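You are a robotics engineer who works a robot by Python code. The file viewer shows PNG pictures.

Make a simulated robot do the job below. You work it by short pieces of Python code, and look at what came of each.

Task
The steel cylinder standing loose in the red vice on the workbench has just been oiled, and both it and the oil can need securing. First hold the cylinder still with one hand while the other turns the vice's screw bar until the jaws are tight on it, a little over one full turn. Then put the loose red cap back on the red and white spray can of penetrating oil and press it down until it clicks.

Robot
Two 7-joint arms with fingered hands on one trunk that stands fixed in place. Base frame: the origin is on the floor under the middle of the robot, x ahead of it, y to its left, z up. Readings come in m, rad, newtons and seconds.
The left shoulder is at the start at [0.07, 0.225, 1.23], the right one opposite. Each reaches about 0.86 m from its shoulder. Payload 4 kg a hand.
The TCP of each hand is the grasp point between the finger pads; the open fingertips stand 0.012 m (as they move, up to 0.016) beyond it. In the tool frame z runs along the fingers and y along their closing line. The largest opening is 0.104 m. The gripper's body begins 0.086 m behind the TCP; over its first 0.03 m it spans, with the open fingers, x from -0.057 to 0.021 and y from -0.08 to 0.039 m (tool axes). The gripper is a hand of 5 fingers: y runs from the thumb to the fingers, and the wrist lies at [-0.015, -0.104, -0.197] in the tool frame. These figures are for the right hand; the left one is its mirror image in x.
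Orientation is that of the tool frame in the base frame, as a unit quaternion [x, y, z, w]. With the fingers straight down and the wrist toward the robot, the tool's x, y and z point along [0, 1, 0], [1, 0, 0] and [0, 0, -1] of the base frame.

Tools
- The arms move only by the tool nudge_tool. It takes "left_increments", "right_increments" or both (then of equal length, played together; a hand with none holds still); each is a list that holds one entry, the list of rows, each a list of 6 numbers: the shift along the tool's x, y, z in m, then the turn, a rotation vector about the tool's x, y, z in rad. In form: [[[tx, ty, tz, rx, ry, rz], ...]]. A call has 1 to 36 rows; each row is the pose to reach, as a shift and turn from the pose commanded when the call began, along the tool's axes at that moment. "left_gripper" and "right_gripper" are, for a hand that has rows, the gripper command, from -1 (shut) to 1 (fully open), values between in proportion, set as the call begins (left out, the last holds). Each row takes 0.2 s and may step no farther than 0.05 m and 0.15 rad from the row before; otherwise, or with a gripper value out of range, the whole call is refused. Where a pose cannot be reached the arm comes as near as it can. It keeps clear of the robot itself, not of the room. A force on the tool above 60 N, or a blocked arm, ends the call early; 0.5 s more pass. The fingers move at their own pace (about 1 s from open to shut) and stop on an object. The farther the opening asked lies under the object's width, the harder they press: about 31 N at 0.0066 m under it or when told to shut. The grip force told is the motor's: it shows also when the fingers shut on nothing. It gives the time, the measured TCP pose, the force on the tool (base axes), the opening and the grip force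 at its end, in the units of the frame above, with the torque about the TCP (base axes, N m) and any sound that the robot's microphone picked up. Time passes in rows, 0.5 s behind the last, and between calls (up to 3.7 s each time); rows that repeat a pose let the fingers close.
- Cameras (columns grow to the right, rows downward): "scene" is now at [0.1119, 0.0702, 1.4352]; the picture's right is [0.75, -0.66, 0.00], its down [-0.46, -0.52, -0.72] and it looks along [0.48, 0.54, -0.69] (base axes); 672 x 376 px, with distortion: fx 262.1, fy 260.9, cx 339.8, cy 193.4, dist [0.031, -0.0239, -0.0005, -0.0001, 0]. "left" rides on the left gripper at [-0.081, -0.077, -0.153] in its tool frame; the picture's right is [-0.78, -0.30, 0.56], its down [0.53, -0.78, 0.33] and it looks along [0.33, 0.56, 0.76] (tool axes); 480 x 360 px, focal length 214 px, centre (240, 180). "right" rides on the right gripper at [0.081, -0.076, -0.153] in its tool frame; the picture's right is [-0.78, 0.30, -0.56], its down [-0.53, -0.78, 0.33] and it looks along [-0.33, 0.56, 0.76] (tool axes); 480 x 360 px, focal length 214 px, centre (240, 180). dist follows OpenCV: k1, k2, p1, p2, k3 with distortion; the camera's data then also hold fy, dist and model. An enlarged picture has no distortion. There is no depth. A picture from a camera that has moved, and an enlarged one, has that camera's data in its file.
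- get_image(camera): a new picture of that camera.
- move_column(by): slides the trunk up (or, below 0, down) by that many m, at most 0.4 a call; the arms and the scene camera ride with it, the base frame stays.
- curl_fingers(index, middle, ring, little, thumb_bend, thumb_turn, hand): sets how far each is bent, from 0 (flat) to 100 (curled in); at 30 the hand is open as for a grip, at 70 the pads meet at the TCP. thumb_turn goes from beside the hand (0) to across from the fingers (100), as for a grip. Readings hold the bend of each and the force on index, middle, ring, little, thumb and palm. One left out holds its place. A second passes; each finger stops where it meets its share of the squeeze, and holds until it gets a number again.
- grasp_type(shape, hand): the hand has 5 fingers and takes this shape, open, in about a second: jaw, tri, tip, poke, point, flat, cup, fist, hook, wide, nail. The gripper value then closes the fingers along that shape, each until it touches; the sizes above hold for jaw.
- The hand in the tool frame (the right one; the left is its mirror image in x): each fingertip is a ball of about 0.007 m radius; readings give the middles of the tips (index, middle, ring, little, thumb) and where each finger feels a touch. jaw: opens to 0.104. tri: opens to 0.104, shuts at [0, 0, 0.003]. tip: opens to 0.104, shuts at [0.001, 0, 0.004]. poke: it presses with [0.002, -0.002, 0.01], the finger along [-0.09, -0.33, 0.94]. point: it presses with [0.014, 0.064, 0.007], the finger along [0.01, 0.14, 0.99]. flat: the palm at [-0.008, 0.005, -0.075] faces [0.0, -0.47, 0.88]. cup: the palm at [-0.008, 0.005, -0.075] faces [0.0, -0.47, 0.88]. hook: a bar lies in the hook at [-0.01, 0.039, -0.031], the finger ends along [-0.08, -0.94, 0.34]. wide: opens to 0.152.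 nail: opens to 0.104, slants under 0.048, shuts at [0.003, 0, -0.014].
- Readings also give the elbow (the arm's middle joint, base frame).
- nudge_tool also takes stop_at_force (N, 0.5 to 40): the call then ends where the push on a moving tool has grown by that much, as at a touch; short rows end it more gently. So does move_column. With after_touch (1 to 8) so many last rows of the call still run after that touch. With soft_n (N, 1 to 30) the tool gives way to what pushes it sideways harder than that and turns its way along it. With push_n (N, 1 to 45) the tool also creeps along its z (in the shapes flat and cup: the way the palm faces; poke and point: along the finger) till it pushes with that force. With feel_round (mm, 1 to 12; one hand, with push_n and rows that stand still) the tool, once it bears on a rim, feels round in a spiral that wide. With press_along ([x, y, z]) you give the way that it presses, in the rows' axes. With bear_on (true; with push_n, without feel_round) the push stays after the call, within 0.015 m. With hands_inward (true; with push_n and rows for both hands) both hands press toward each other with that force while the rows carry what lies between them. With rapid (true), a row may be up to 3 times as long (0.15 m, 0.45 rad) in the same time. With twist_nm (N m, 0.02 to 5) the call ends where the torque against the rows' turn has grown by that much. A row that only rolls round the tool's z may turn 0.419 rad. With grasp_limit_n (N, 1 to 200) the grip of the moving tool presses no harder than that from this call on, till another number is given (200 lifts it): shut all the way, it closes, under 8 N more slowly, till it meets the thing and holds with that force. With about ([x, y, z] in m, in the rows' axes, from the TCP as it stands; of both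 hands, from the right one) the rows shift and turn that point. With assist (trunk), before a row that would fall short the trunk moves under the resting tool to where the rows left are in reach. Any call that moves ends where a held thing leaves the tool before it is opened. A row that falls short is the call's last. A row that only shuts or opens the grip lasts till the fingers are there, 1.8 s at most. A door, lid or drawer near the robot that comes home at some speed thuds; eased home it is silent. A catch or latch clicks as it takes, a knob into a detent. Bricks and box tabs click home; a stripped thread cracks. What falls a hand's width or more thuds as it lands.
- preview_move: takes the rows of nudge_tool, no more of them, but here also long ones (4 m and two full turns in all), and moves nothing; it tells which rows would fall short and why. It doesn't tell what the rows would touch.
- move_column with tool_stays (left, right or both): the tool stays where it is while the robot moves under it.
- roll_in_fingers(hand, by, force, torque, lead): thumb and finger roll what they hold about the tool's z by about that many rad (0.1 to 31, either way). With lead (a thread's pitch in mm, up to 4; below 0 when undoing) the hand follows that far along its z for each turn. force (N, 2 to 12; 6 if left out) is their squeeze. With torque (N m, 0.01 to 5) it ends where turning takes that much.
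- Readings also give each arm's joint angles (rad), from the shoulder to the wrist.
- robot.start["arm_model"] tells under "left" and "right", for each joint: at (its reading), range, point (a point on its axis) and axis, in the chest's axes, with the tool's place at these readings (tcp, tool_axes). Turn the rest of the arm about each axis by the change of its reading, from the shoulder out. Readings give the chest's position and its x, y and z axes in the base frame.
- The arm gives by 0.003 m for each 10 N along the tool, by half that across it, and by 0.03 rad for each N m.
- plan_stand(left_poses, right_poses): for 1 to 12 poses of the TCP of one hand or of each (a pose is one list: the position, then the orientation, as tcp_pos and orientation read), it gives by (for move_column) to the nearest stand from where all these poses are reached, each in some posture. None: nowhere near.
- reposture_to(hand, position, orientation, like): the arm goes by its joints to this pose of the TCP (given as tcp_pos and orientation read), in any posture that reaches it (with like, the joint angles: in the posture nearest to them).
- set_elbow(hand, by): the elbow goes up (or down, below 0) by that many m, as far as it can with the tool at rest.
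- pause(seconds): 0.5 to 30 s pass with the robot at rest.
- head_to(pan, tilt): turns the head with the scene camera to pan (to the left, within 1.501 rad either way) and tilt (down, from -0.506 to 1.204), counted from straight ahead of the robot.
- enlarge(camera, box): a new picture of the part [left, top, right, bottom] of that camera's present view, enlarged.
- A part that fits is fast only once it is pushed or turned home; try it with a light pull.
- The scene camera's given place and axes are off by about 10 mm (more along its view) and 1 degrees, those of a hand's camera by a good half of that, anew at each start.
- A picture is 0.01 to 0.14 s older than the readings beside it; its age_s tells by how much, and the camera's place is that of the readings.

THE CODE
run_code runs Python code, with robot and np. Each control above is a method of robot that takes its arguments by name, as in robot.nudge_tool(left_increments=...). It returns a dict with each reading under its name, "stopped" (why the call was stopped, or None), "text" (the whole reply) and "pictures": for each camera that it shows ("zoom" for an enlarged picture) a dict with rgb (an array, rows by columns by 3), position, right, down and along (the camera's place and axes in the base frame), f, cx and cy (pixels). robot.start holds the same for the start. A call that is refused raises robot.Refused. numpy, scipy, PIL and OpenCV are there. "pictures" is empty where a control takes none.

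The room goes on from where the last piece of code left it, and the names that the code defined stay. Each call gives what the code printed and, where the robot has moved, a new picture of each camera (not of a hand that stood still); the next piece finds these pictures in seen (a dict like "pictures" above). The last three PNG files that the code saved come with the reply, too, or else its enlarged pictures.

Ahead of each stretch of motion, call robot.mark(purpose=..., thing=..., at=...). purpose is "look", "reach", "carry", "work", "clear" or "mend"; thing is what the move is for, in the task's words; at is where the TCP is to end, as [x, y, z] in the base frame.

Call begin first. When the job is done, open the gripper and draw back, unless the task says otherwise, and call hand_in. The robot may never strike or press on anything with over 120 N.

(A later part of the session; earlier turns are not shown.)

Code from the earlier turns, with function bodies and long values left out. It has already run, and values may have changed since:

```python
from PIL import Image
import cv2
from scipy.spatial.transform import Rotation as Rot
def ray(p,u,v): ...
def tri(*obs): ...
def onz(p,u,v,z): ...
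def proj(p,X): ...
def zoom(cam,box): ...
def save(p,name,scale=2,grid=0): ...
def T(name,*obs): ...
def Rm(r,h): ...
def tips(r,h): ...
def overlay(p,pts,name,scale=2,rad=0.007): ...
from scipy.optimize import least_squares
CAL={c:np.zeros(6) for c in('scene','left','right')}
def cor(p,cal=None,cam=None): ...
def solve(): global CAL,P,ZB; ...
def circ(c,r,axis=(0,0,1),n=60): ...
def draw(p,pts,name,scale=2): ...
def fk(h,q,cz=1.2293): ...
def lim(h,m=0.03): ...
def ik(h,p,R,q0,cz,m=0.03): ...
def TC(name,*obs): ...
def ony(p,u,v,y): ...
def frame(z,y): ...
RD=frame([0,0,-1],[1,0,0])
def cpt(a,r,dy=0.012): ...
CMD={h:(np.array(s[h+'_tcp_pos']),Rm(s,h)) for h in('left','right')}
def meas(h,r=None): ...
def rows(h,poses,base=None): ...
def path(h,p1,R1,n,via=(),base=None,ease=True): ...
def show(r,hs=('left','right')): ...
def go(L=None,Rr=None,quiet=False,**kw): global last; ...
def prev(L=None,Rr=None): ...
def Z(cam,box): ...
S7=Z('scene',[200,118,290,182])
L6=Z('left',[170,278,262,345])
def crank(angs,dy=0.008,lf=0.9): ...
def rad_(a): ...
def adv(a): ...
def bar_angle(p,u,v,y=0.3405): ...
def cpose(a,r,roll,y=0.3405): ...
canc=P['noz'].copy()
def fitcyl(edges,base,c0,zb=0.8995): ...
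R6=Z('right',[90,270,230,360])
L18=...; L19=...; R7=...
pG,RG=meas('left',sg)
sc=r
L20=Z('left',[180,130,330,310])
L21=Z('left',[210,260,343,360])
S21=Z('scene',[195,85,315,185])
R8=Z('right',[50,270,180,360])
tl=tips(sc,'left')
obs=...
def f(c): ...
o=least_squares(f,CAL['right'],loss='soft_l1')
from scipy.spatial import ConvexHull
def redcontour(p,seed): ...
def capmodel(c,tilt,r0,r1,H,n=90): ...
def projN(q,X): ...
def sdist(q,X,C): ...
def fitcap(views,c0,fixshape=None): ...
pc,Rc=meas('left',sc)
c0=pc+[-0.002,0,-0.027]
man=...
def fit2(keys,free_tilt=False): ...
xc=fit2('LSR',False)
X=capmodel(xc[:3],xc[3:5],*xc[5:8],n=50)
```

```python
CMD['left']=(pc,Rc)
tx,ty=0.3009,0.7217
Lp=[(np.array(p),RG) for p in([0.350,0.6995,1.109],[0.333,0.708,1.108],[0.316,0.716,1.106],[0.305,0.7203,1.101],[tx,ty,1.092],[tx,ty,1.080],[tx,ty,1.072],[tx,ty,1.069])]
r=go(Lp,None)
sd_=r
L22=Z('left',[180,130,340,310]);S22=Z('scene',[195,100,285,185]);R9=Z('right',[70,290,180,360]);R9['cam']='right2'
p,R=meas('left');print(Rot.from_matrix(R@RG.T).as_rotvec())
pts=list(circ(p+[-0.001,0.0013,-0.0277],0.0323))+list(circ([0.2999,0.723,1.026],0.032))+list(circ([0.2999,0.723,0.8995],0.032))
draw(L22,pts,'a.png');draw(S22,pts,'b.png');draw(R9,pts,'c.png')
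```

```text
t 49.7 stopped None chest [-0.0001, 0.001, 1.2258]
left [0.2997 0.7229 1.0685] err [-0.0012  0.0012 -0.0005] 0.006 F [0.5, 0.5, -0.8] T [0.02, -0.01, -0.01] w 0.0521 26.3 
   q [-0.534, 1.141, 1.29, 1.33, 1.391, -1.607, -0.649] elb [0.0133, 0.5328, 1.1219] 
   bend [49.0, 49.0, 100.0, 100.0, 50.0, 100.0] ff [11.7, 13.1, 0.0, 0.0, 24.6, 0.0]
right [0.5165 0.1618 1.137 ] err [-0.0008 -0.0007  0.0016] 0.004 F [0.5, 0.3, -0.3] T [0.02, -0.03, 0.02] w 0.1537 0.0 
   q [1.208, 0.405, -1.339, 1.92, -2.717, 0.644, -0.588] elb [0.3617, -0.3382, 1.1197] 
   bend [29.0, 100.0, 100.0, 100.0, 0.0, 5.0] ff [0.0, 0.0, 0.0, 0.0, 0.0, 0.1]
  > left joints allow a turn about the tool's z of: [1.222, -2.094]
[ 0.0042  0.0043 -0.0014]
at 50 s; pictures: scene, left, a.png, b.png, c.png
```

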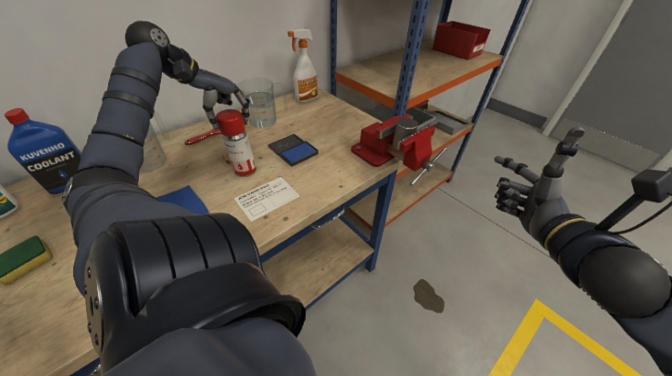

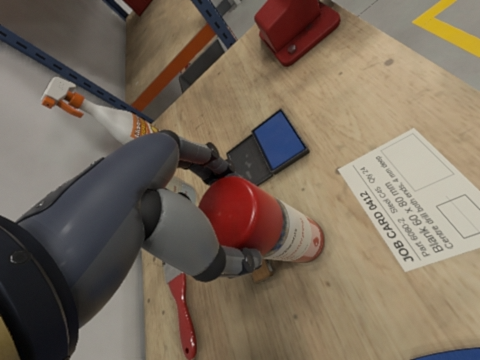

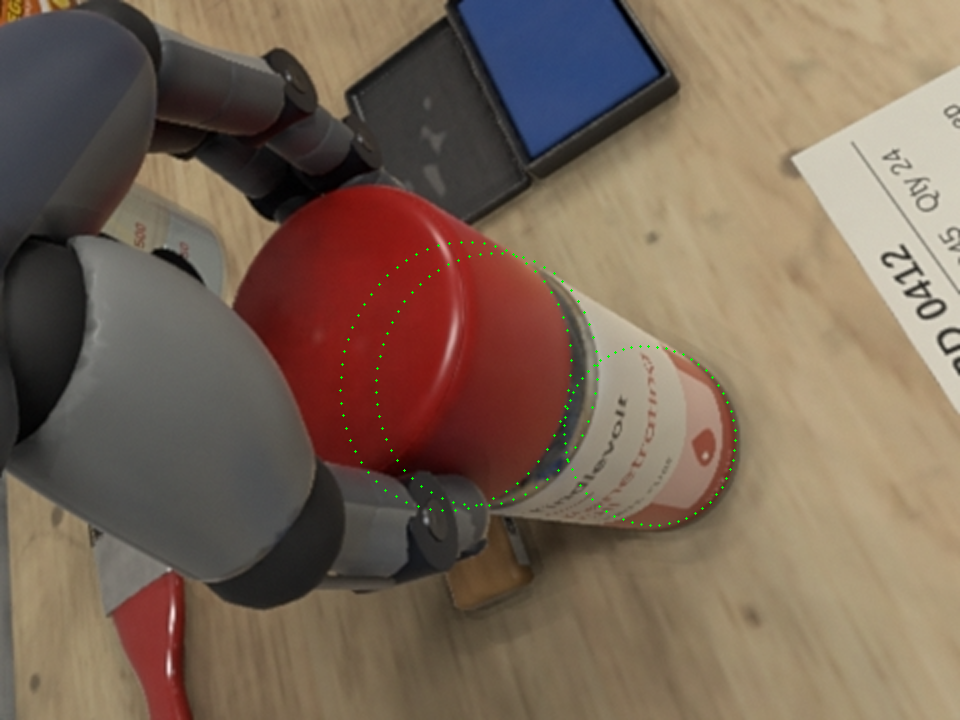

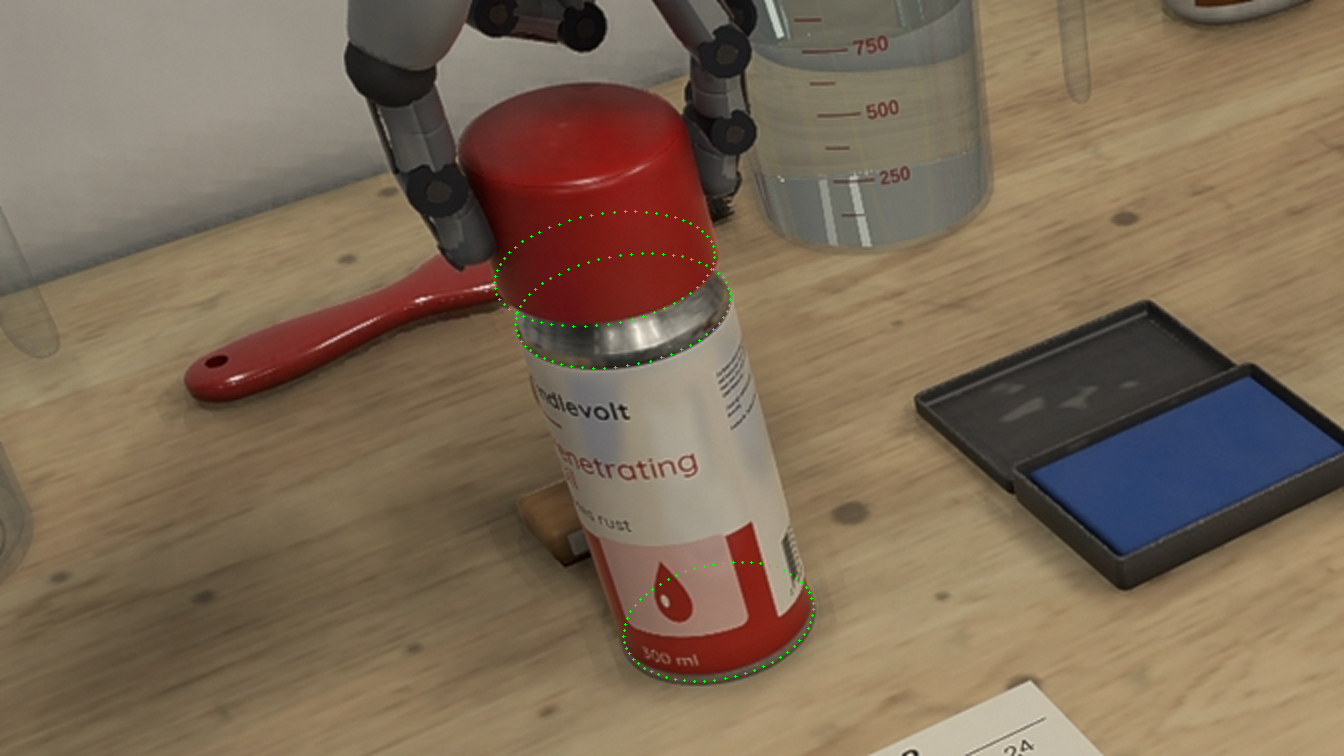

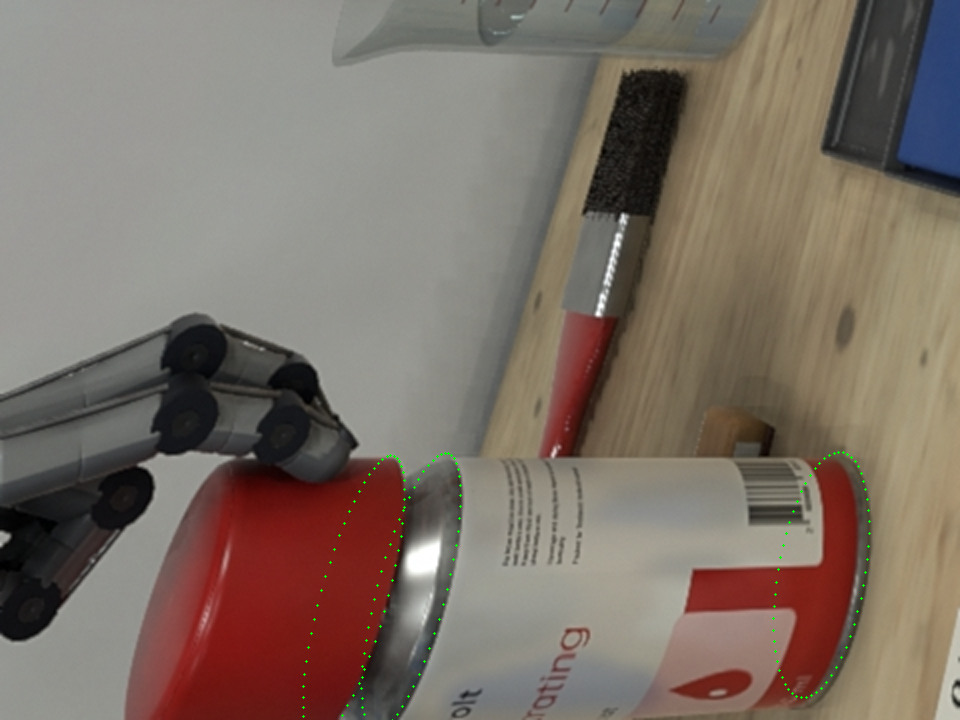

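```python
pcmd=CMD['left'][0]+[0.0008,-0.0013,0]
Lp=[(np.array([pcmd[0],pcmd[1],z]),RG) for z in(1.065,1.061,1.058,1.055,1.052,1.049,1.046,1.043,1.040,1.037)]
robot.mark(purpose='work',thing='red cap, pressed down on the spray can till it clicks',at=[float(pcmd[0]),float(pcmd[1]),1.05])
r=go(Lp,None,stop_at_force=28)
print(r['left_fingertips'],[ (k,r[k]) for k in r if 'sound' in k])
L23=Z('left',[180,130,340,310]);S23=Z('scene',[195,100,285,185]);R10=Z('right',[70,290,180,360]);R10['cam']='right2'
save(L23,'a.png');save(S23,'b.png');save(R10,'c.png')
```

```text
t 52.0 stopped None chest [-0.002, -0.0041, 1.2262]
left [0.3006 0.7203 1.0549] err [-0.0011 -0.0001  0.0179] 0.018 F [-1.4, 3.1, 22.9] T [0.0, 0.06, 0.05] w 0.0521 25.8 
   q [-0.524, 1.108, 1.255, 1.342, 1.384, -1.564, -0.668] elb [0.0088, 0.5307, 1.1114] 
   bend [50.0, 50.0, 100.0, 100.0, 50.0, 100.0] ff [12.1, 14.4, 0.0, 0.0, 27.4, 0.1]
right [0.5145 0.1592 1.1384] err [-0.0028 -0.0033  0.003 ] 0.003 F [0.5, -0.3, -0.1] T [0.0, -0.03, 0.0] w 0.1537 0.2 
   q [1.206, 0.405, -1.339, 1.92, -2.719, 0.644, -0.588] elb [0.3617, -0.3382, 1.1197] 
   bend [29.0, 100.0, 100.0, 100.0, 0.0, 5.0] ff [0.1, 0.1, 0.0, 0.0, 0.0, 0.0]
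  > left joints allow a turn about the tool's z of: [1.222, -2.443]
  > heard: snap
[[-0.0077, 0.0322, 0.0045], [0.0085, 0.0338, 0.0028], [0.0251, -0.0044, -0.0665], [0.0369, -0.0048, -0.0712], [0.0008, -0.0391, 0.0029]] []
at 52 s; pictures: scene, right, left, a.png, b.png, c.png
```

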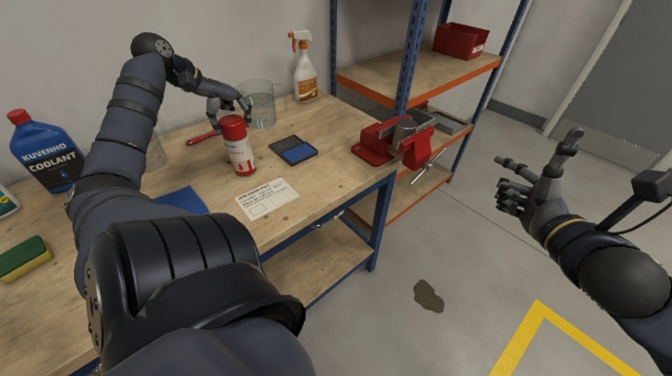

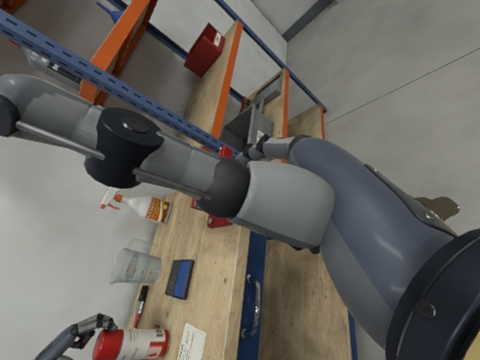

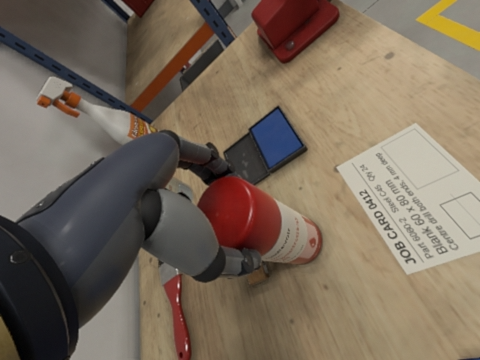

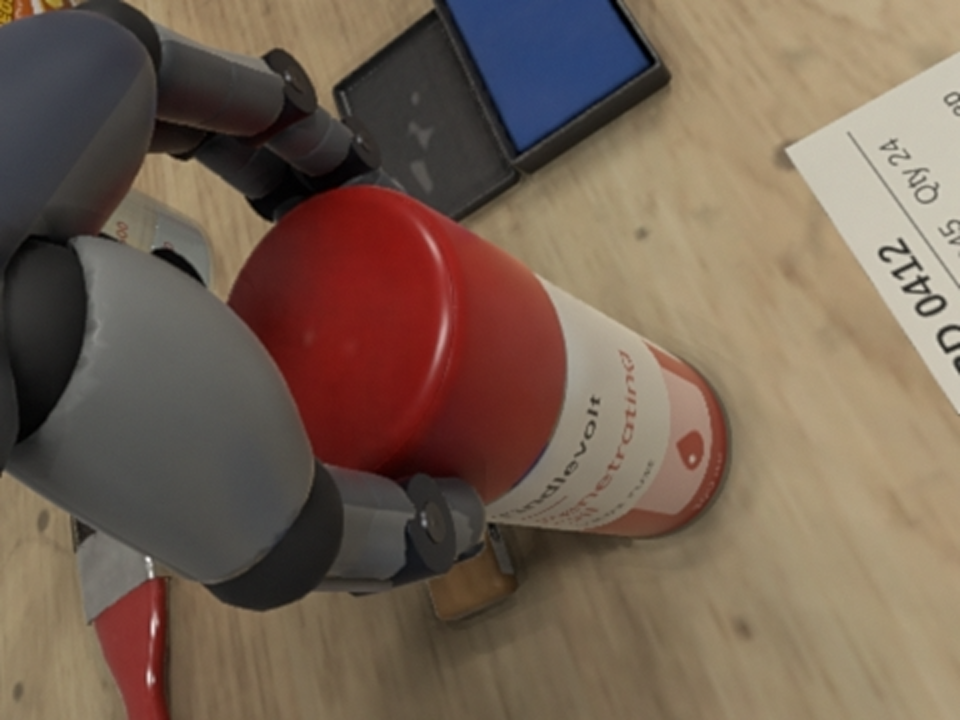

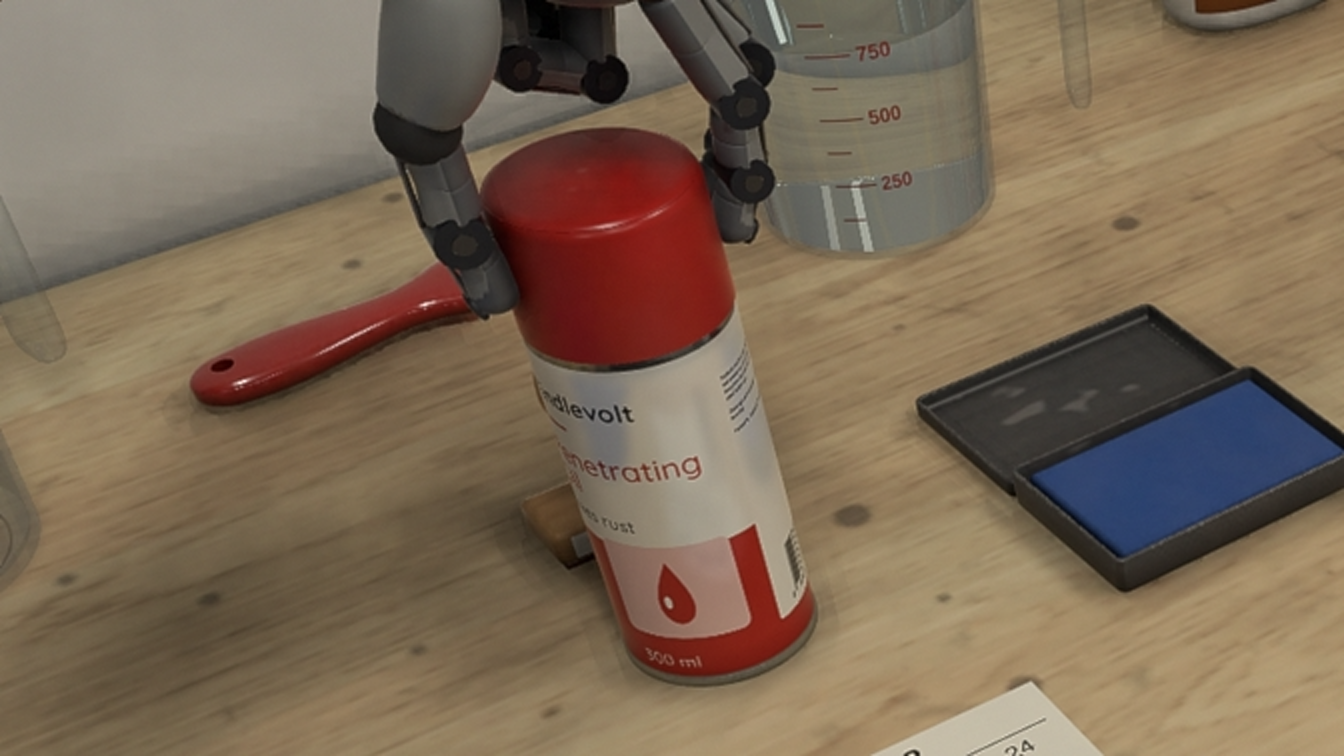

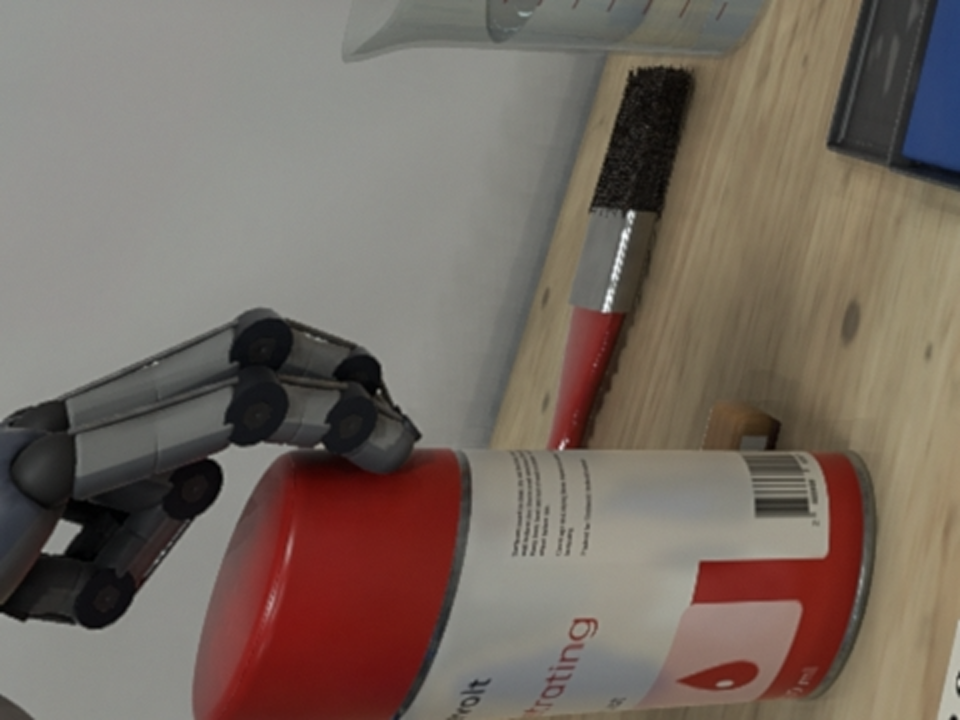

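```python
pc0=CMD['left'][0]
pEnd=np.array([0.36,0.55,1.18])
robot.mark(purpose='clear',thing='red cap and spray can',at=list(map(float,pEnd)))
r=go([(np.array([pc0[0],pc0[1],z]),RG) for z in(1.046,1.053)],None)
p0=CMD['left'][0]
Lp=[(p0,RG),(p0+[0,0,0.002],RG)]
Lp+=path('left',pEnd,RD,9,via=[p0+[0.001,-0.001,0.035],p0+[0.010,-0.025,0.078]],base=Lp[-1])
print([np.round(p,3) for p,_ in Lp])
r=go(Lp,None,left_gripper=1)
S24=Z('scene',[195,100,305,190]);S25=Z('scene',[345,100,465,195]);R11=Z('right',[70,280,190,360])
save(S24,'a.png');save(S25,'b.png');save(R11,'c.png')
```

```text
t 52.7 stopped None chest [-0.0007, 0.001, 1.2249]
left [0.3003 0.7211 1.0558] err [-0.0014  0.0007  0.0028] 0.003 F [0.0, 1.5, 2.7] T [0.0, -0.11, 0.02] w 0.0518 26.5 
   q [-0.522, 1.117, 1.265, 1.342, 1.382, -1.588, -0.658] elb [0.0156, 0.5296, 1.1105] 
   bend [50.0, 50.0, 100.0, 100.0, 50.0, 100.0] ff [12.3, 13.4, 0.0, 0.0, 25.7, 0.1]
right [0.5159 0.1618 1.1387] err [-0.0014 -0.0007  0.0033] 0.003 F [0.3, 0.0, 0.0] T [-0.02, -0.01, -0.02] w 0.1537 0.0 
   q [1.208, 0.405, -1.339, 1.92, -2.717, 0.644, -0.588] elb [0.3617, -0.3382, 1.1197] 
   bend [29.0, 100.0, 100.0, 100.0, 0.0, 5.0] ff [0.1, 0.0, 0.0, 0.1, 0.1, 0.0]
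  > left joints allow a turn about the tool's z of: [1.222, -2.269]
[array([0.302, 0.72 , 1.053]), array([0.302, 0.72 , 1.055]), array([0.302, 0.721, 1.069]), array([0.303, 0.718, 1.092]), array([0.308, 0.705, 1.12 ]), array([0.317, 0.681, 1.144]), array([0.327, 0.65 , 1.161]), array([0.338, 0.618, 1.171]), array([0.348, 0.588, 1.176]), array([0.355, 0.565, 1.179]), array([0.36, 0.55, 1.18])]
t 56.4 stopped None chest [-0.0004, 0.0007, 1.2254]
left [0.3616 0.5502 1.179 ] err [ 0.0016  0.0002 -0.001 ] 0.008 F [-0.5, 0.0, -0.1] T [0.02, 0.04, -0.05] w 0.1026 0.1 
   q [-0.508, 1.283, 1.292, 1.857, 1.487, -1.726, 0.009] elb [0.0389, 0.5453, 1.1592] 
   bend [33.0, 30.0, 95.0, 96.0, 30.0, 97.0] ff [0.1, 0.1, 0.0, 0.0, 0.1, 0.1]
right [0.5162 0.1617 1.1386] err [-0.0011 -0.0008  0.0032] 0.003 F [-0.2, 0.4, 0.4] T [-0.01, 0.01, -0.02] w 0.1537 0.0 
   q [1.206, 0.405, -1.339, 1.92, -2.719, 0.644, -0.588] elb [0.3643, -0.3384, 1.118] 
   bend [29.0, 100.0, 100.0, 100.0, 0.0, 5.0] ff [0.0, 0.1, 0.0, 0.1, 0.0, 0.0]
  > left joints allow a turn about the tool's z of: [1.396, -1.047]
at 56 s; pictures: scene, right, left, a.png, b.png, c.png
```

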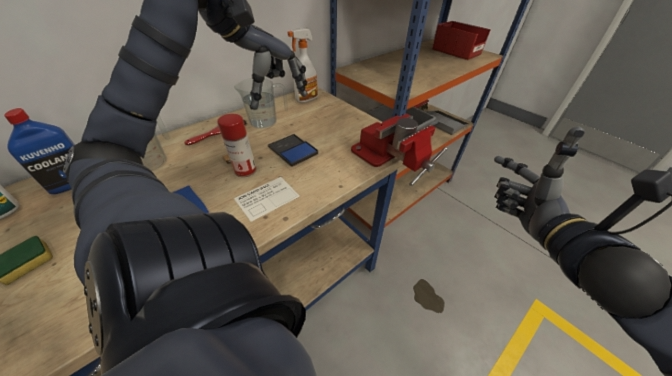

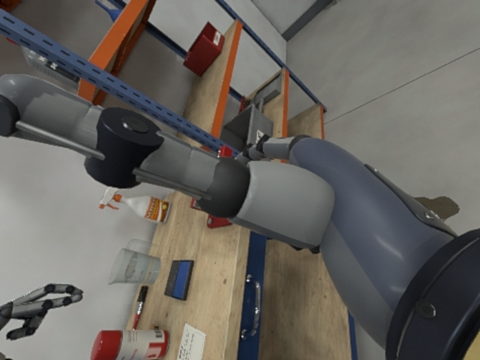

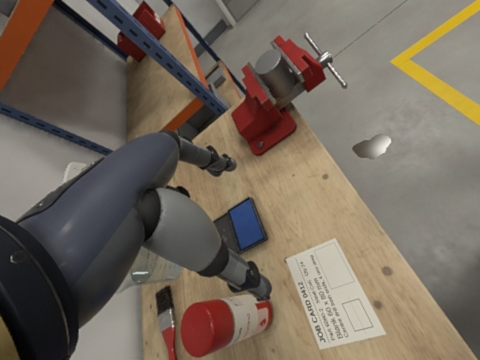

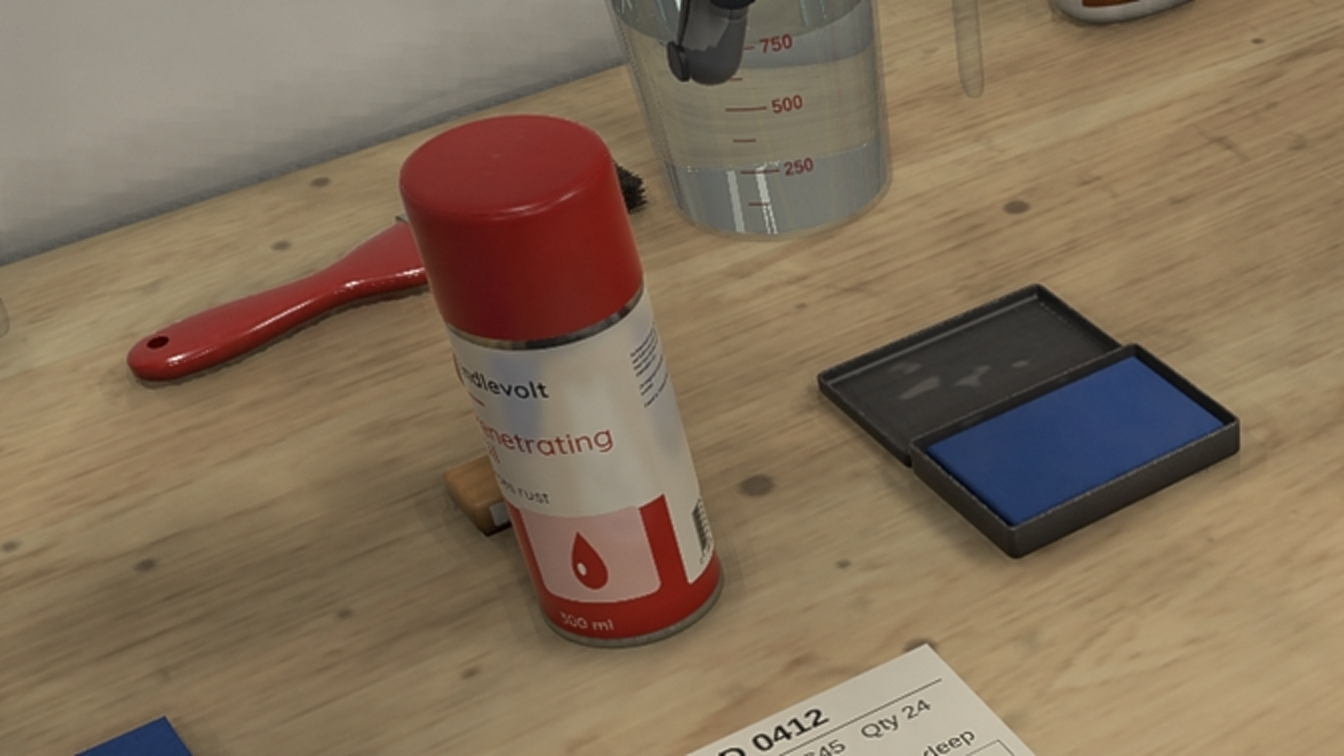

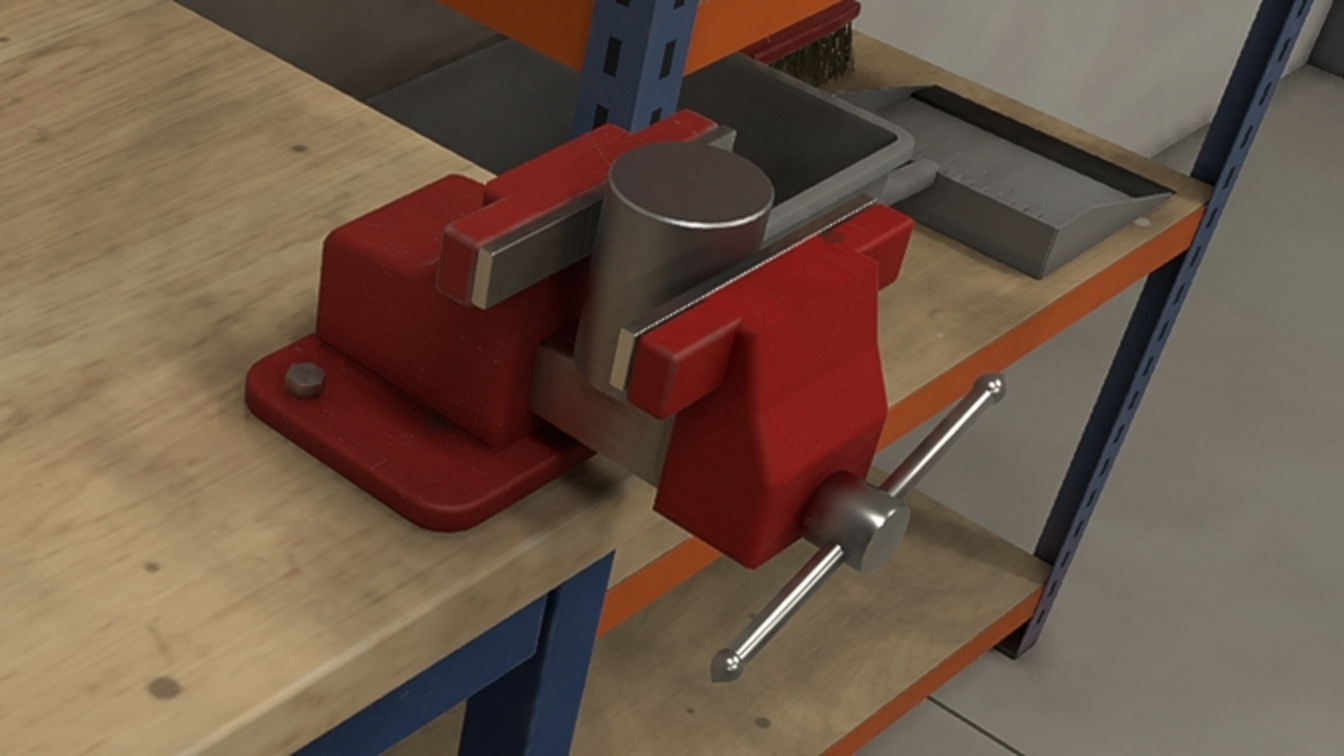

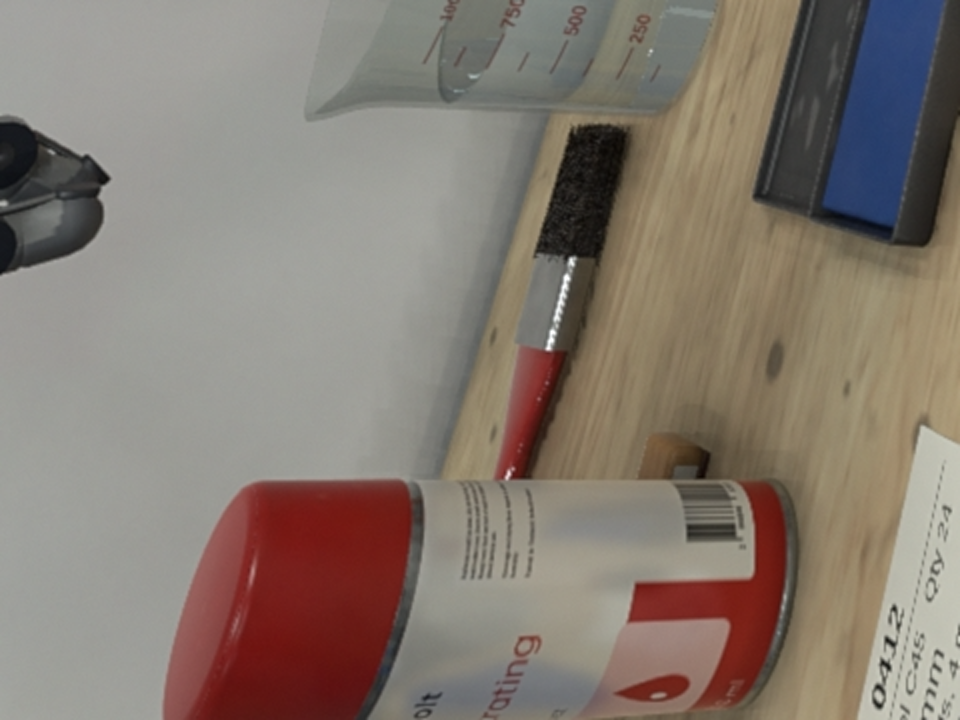

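```python
print('bar',bar_angle(S25,727,665),bar_angle(S25,989,388),'(was 247.5, 67.5)')
o_,d_=ray(cor(S24),664/2,495/2);print('label corner now',o_+d_*(P['label'][2]-o_[2])/d_[2],'was',P['label'])
```

```text
bar (247.1, 0.0749) (66.8, 0.0758) (was 247.5, 67.5)
label corner now [0.3099 0.6916 0.9559] was [0.3101 0.6924 0.9559]
at 56 s; pictures: none, as the robot has not moved
```

Request:
hand_in()

```text
Handed in.
```

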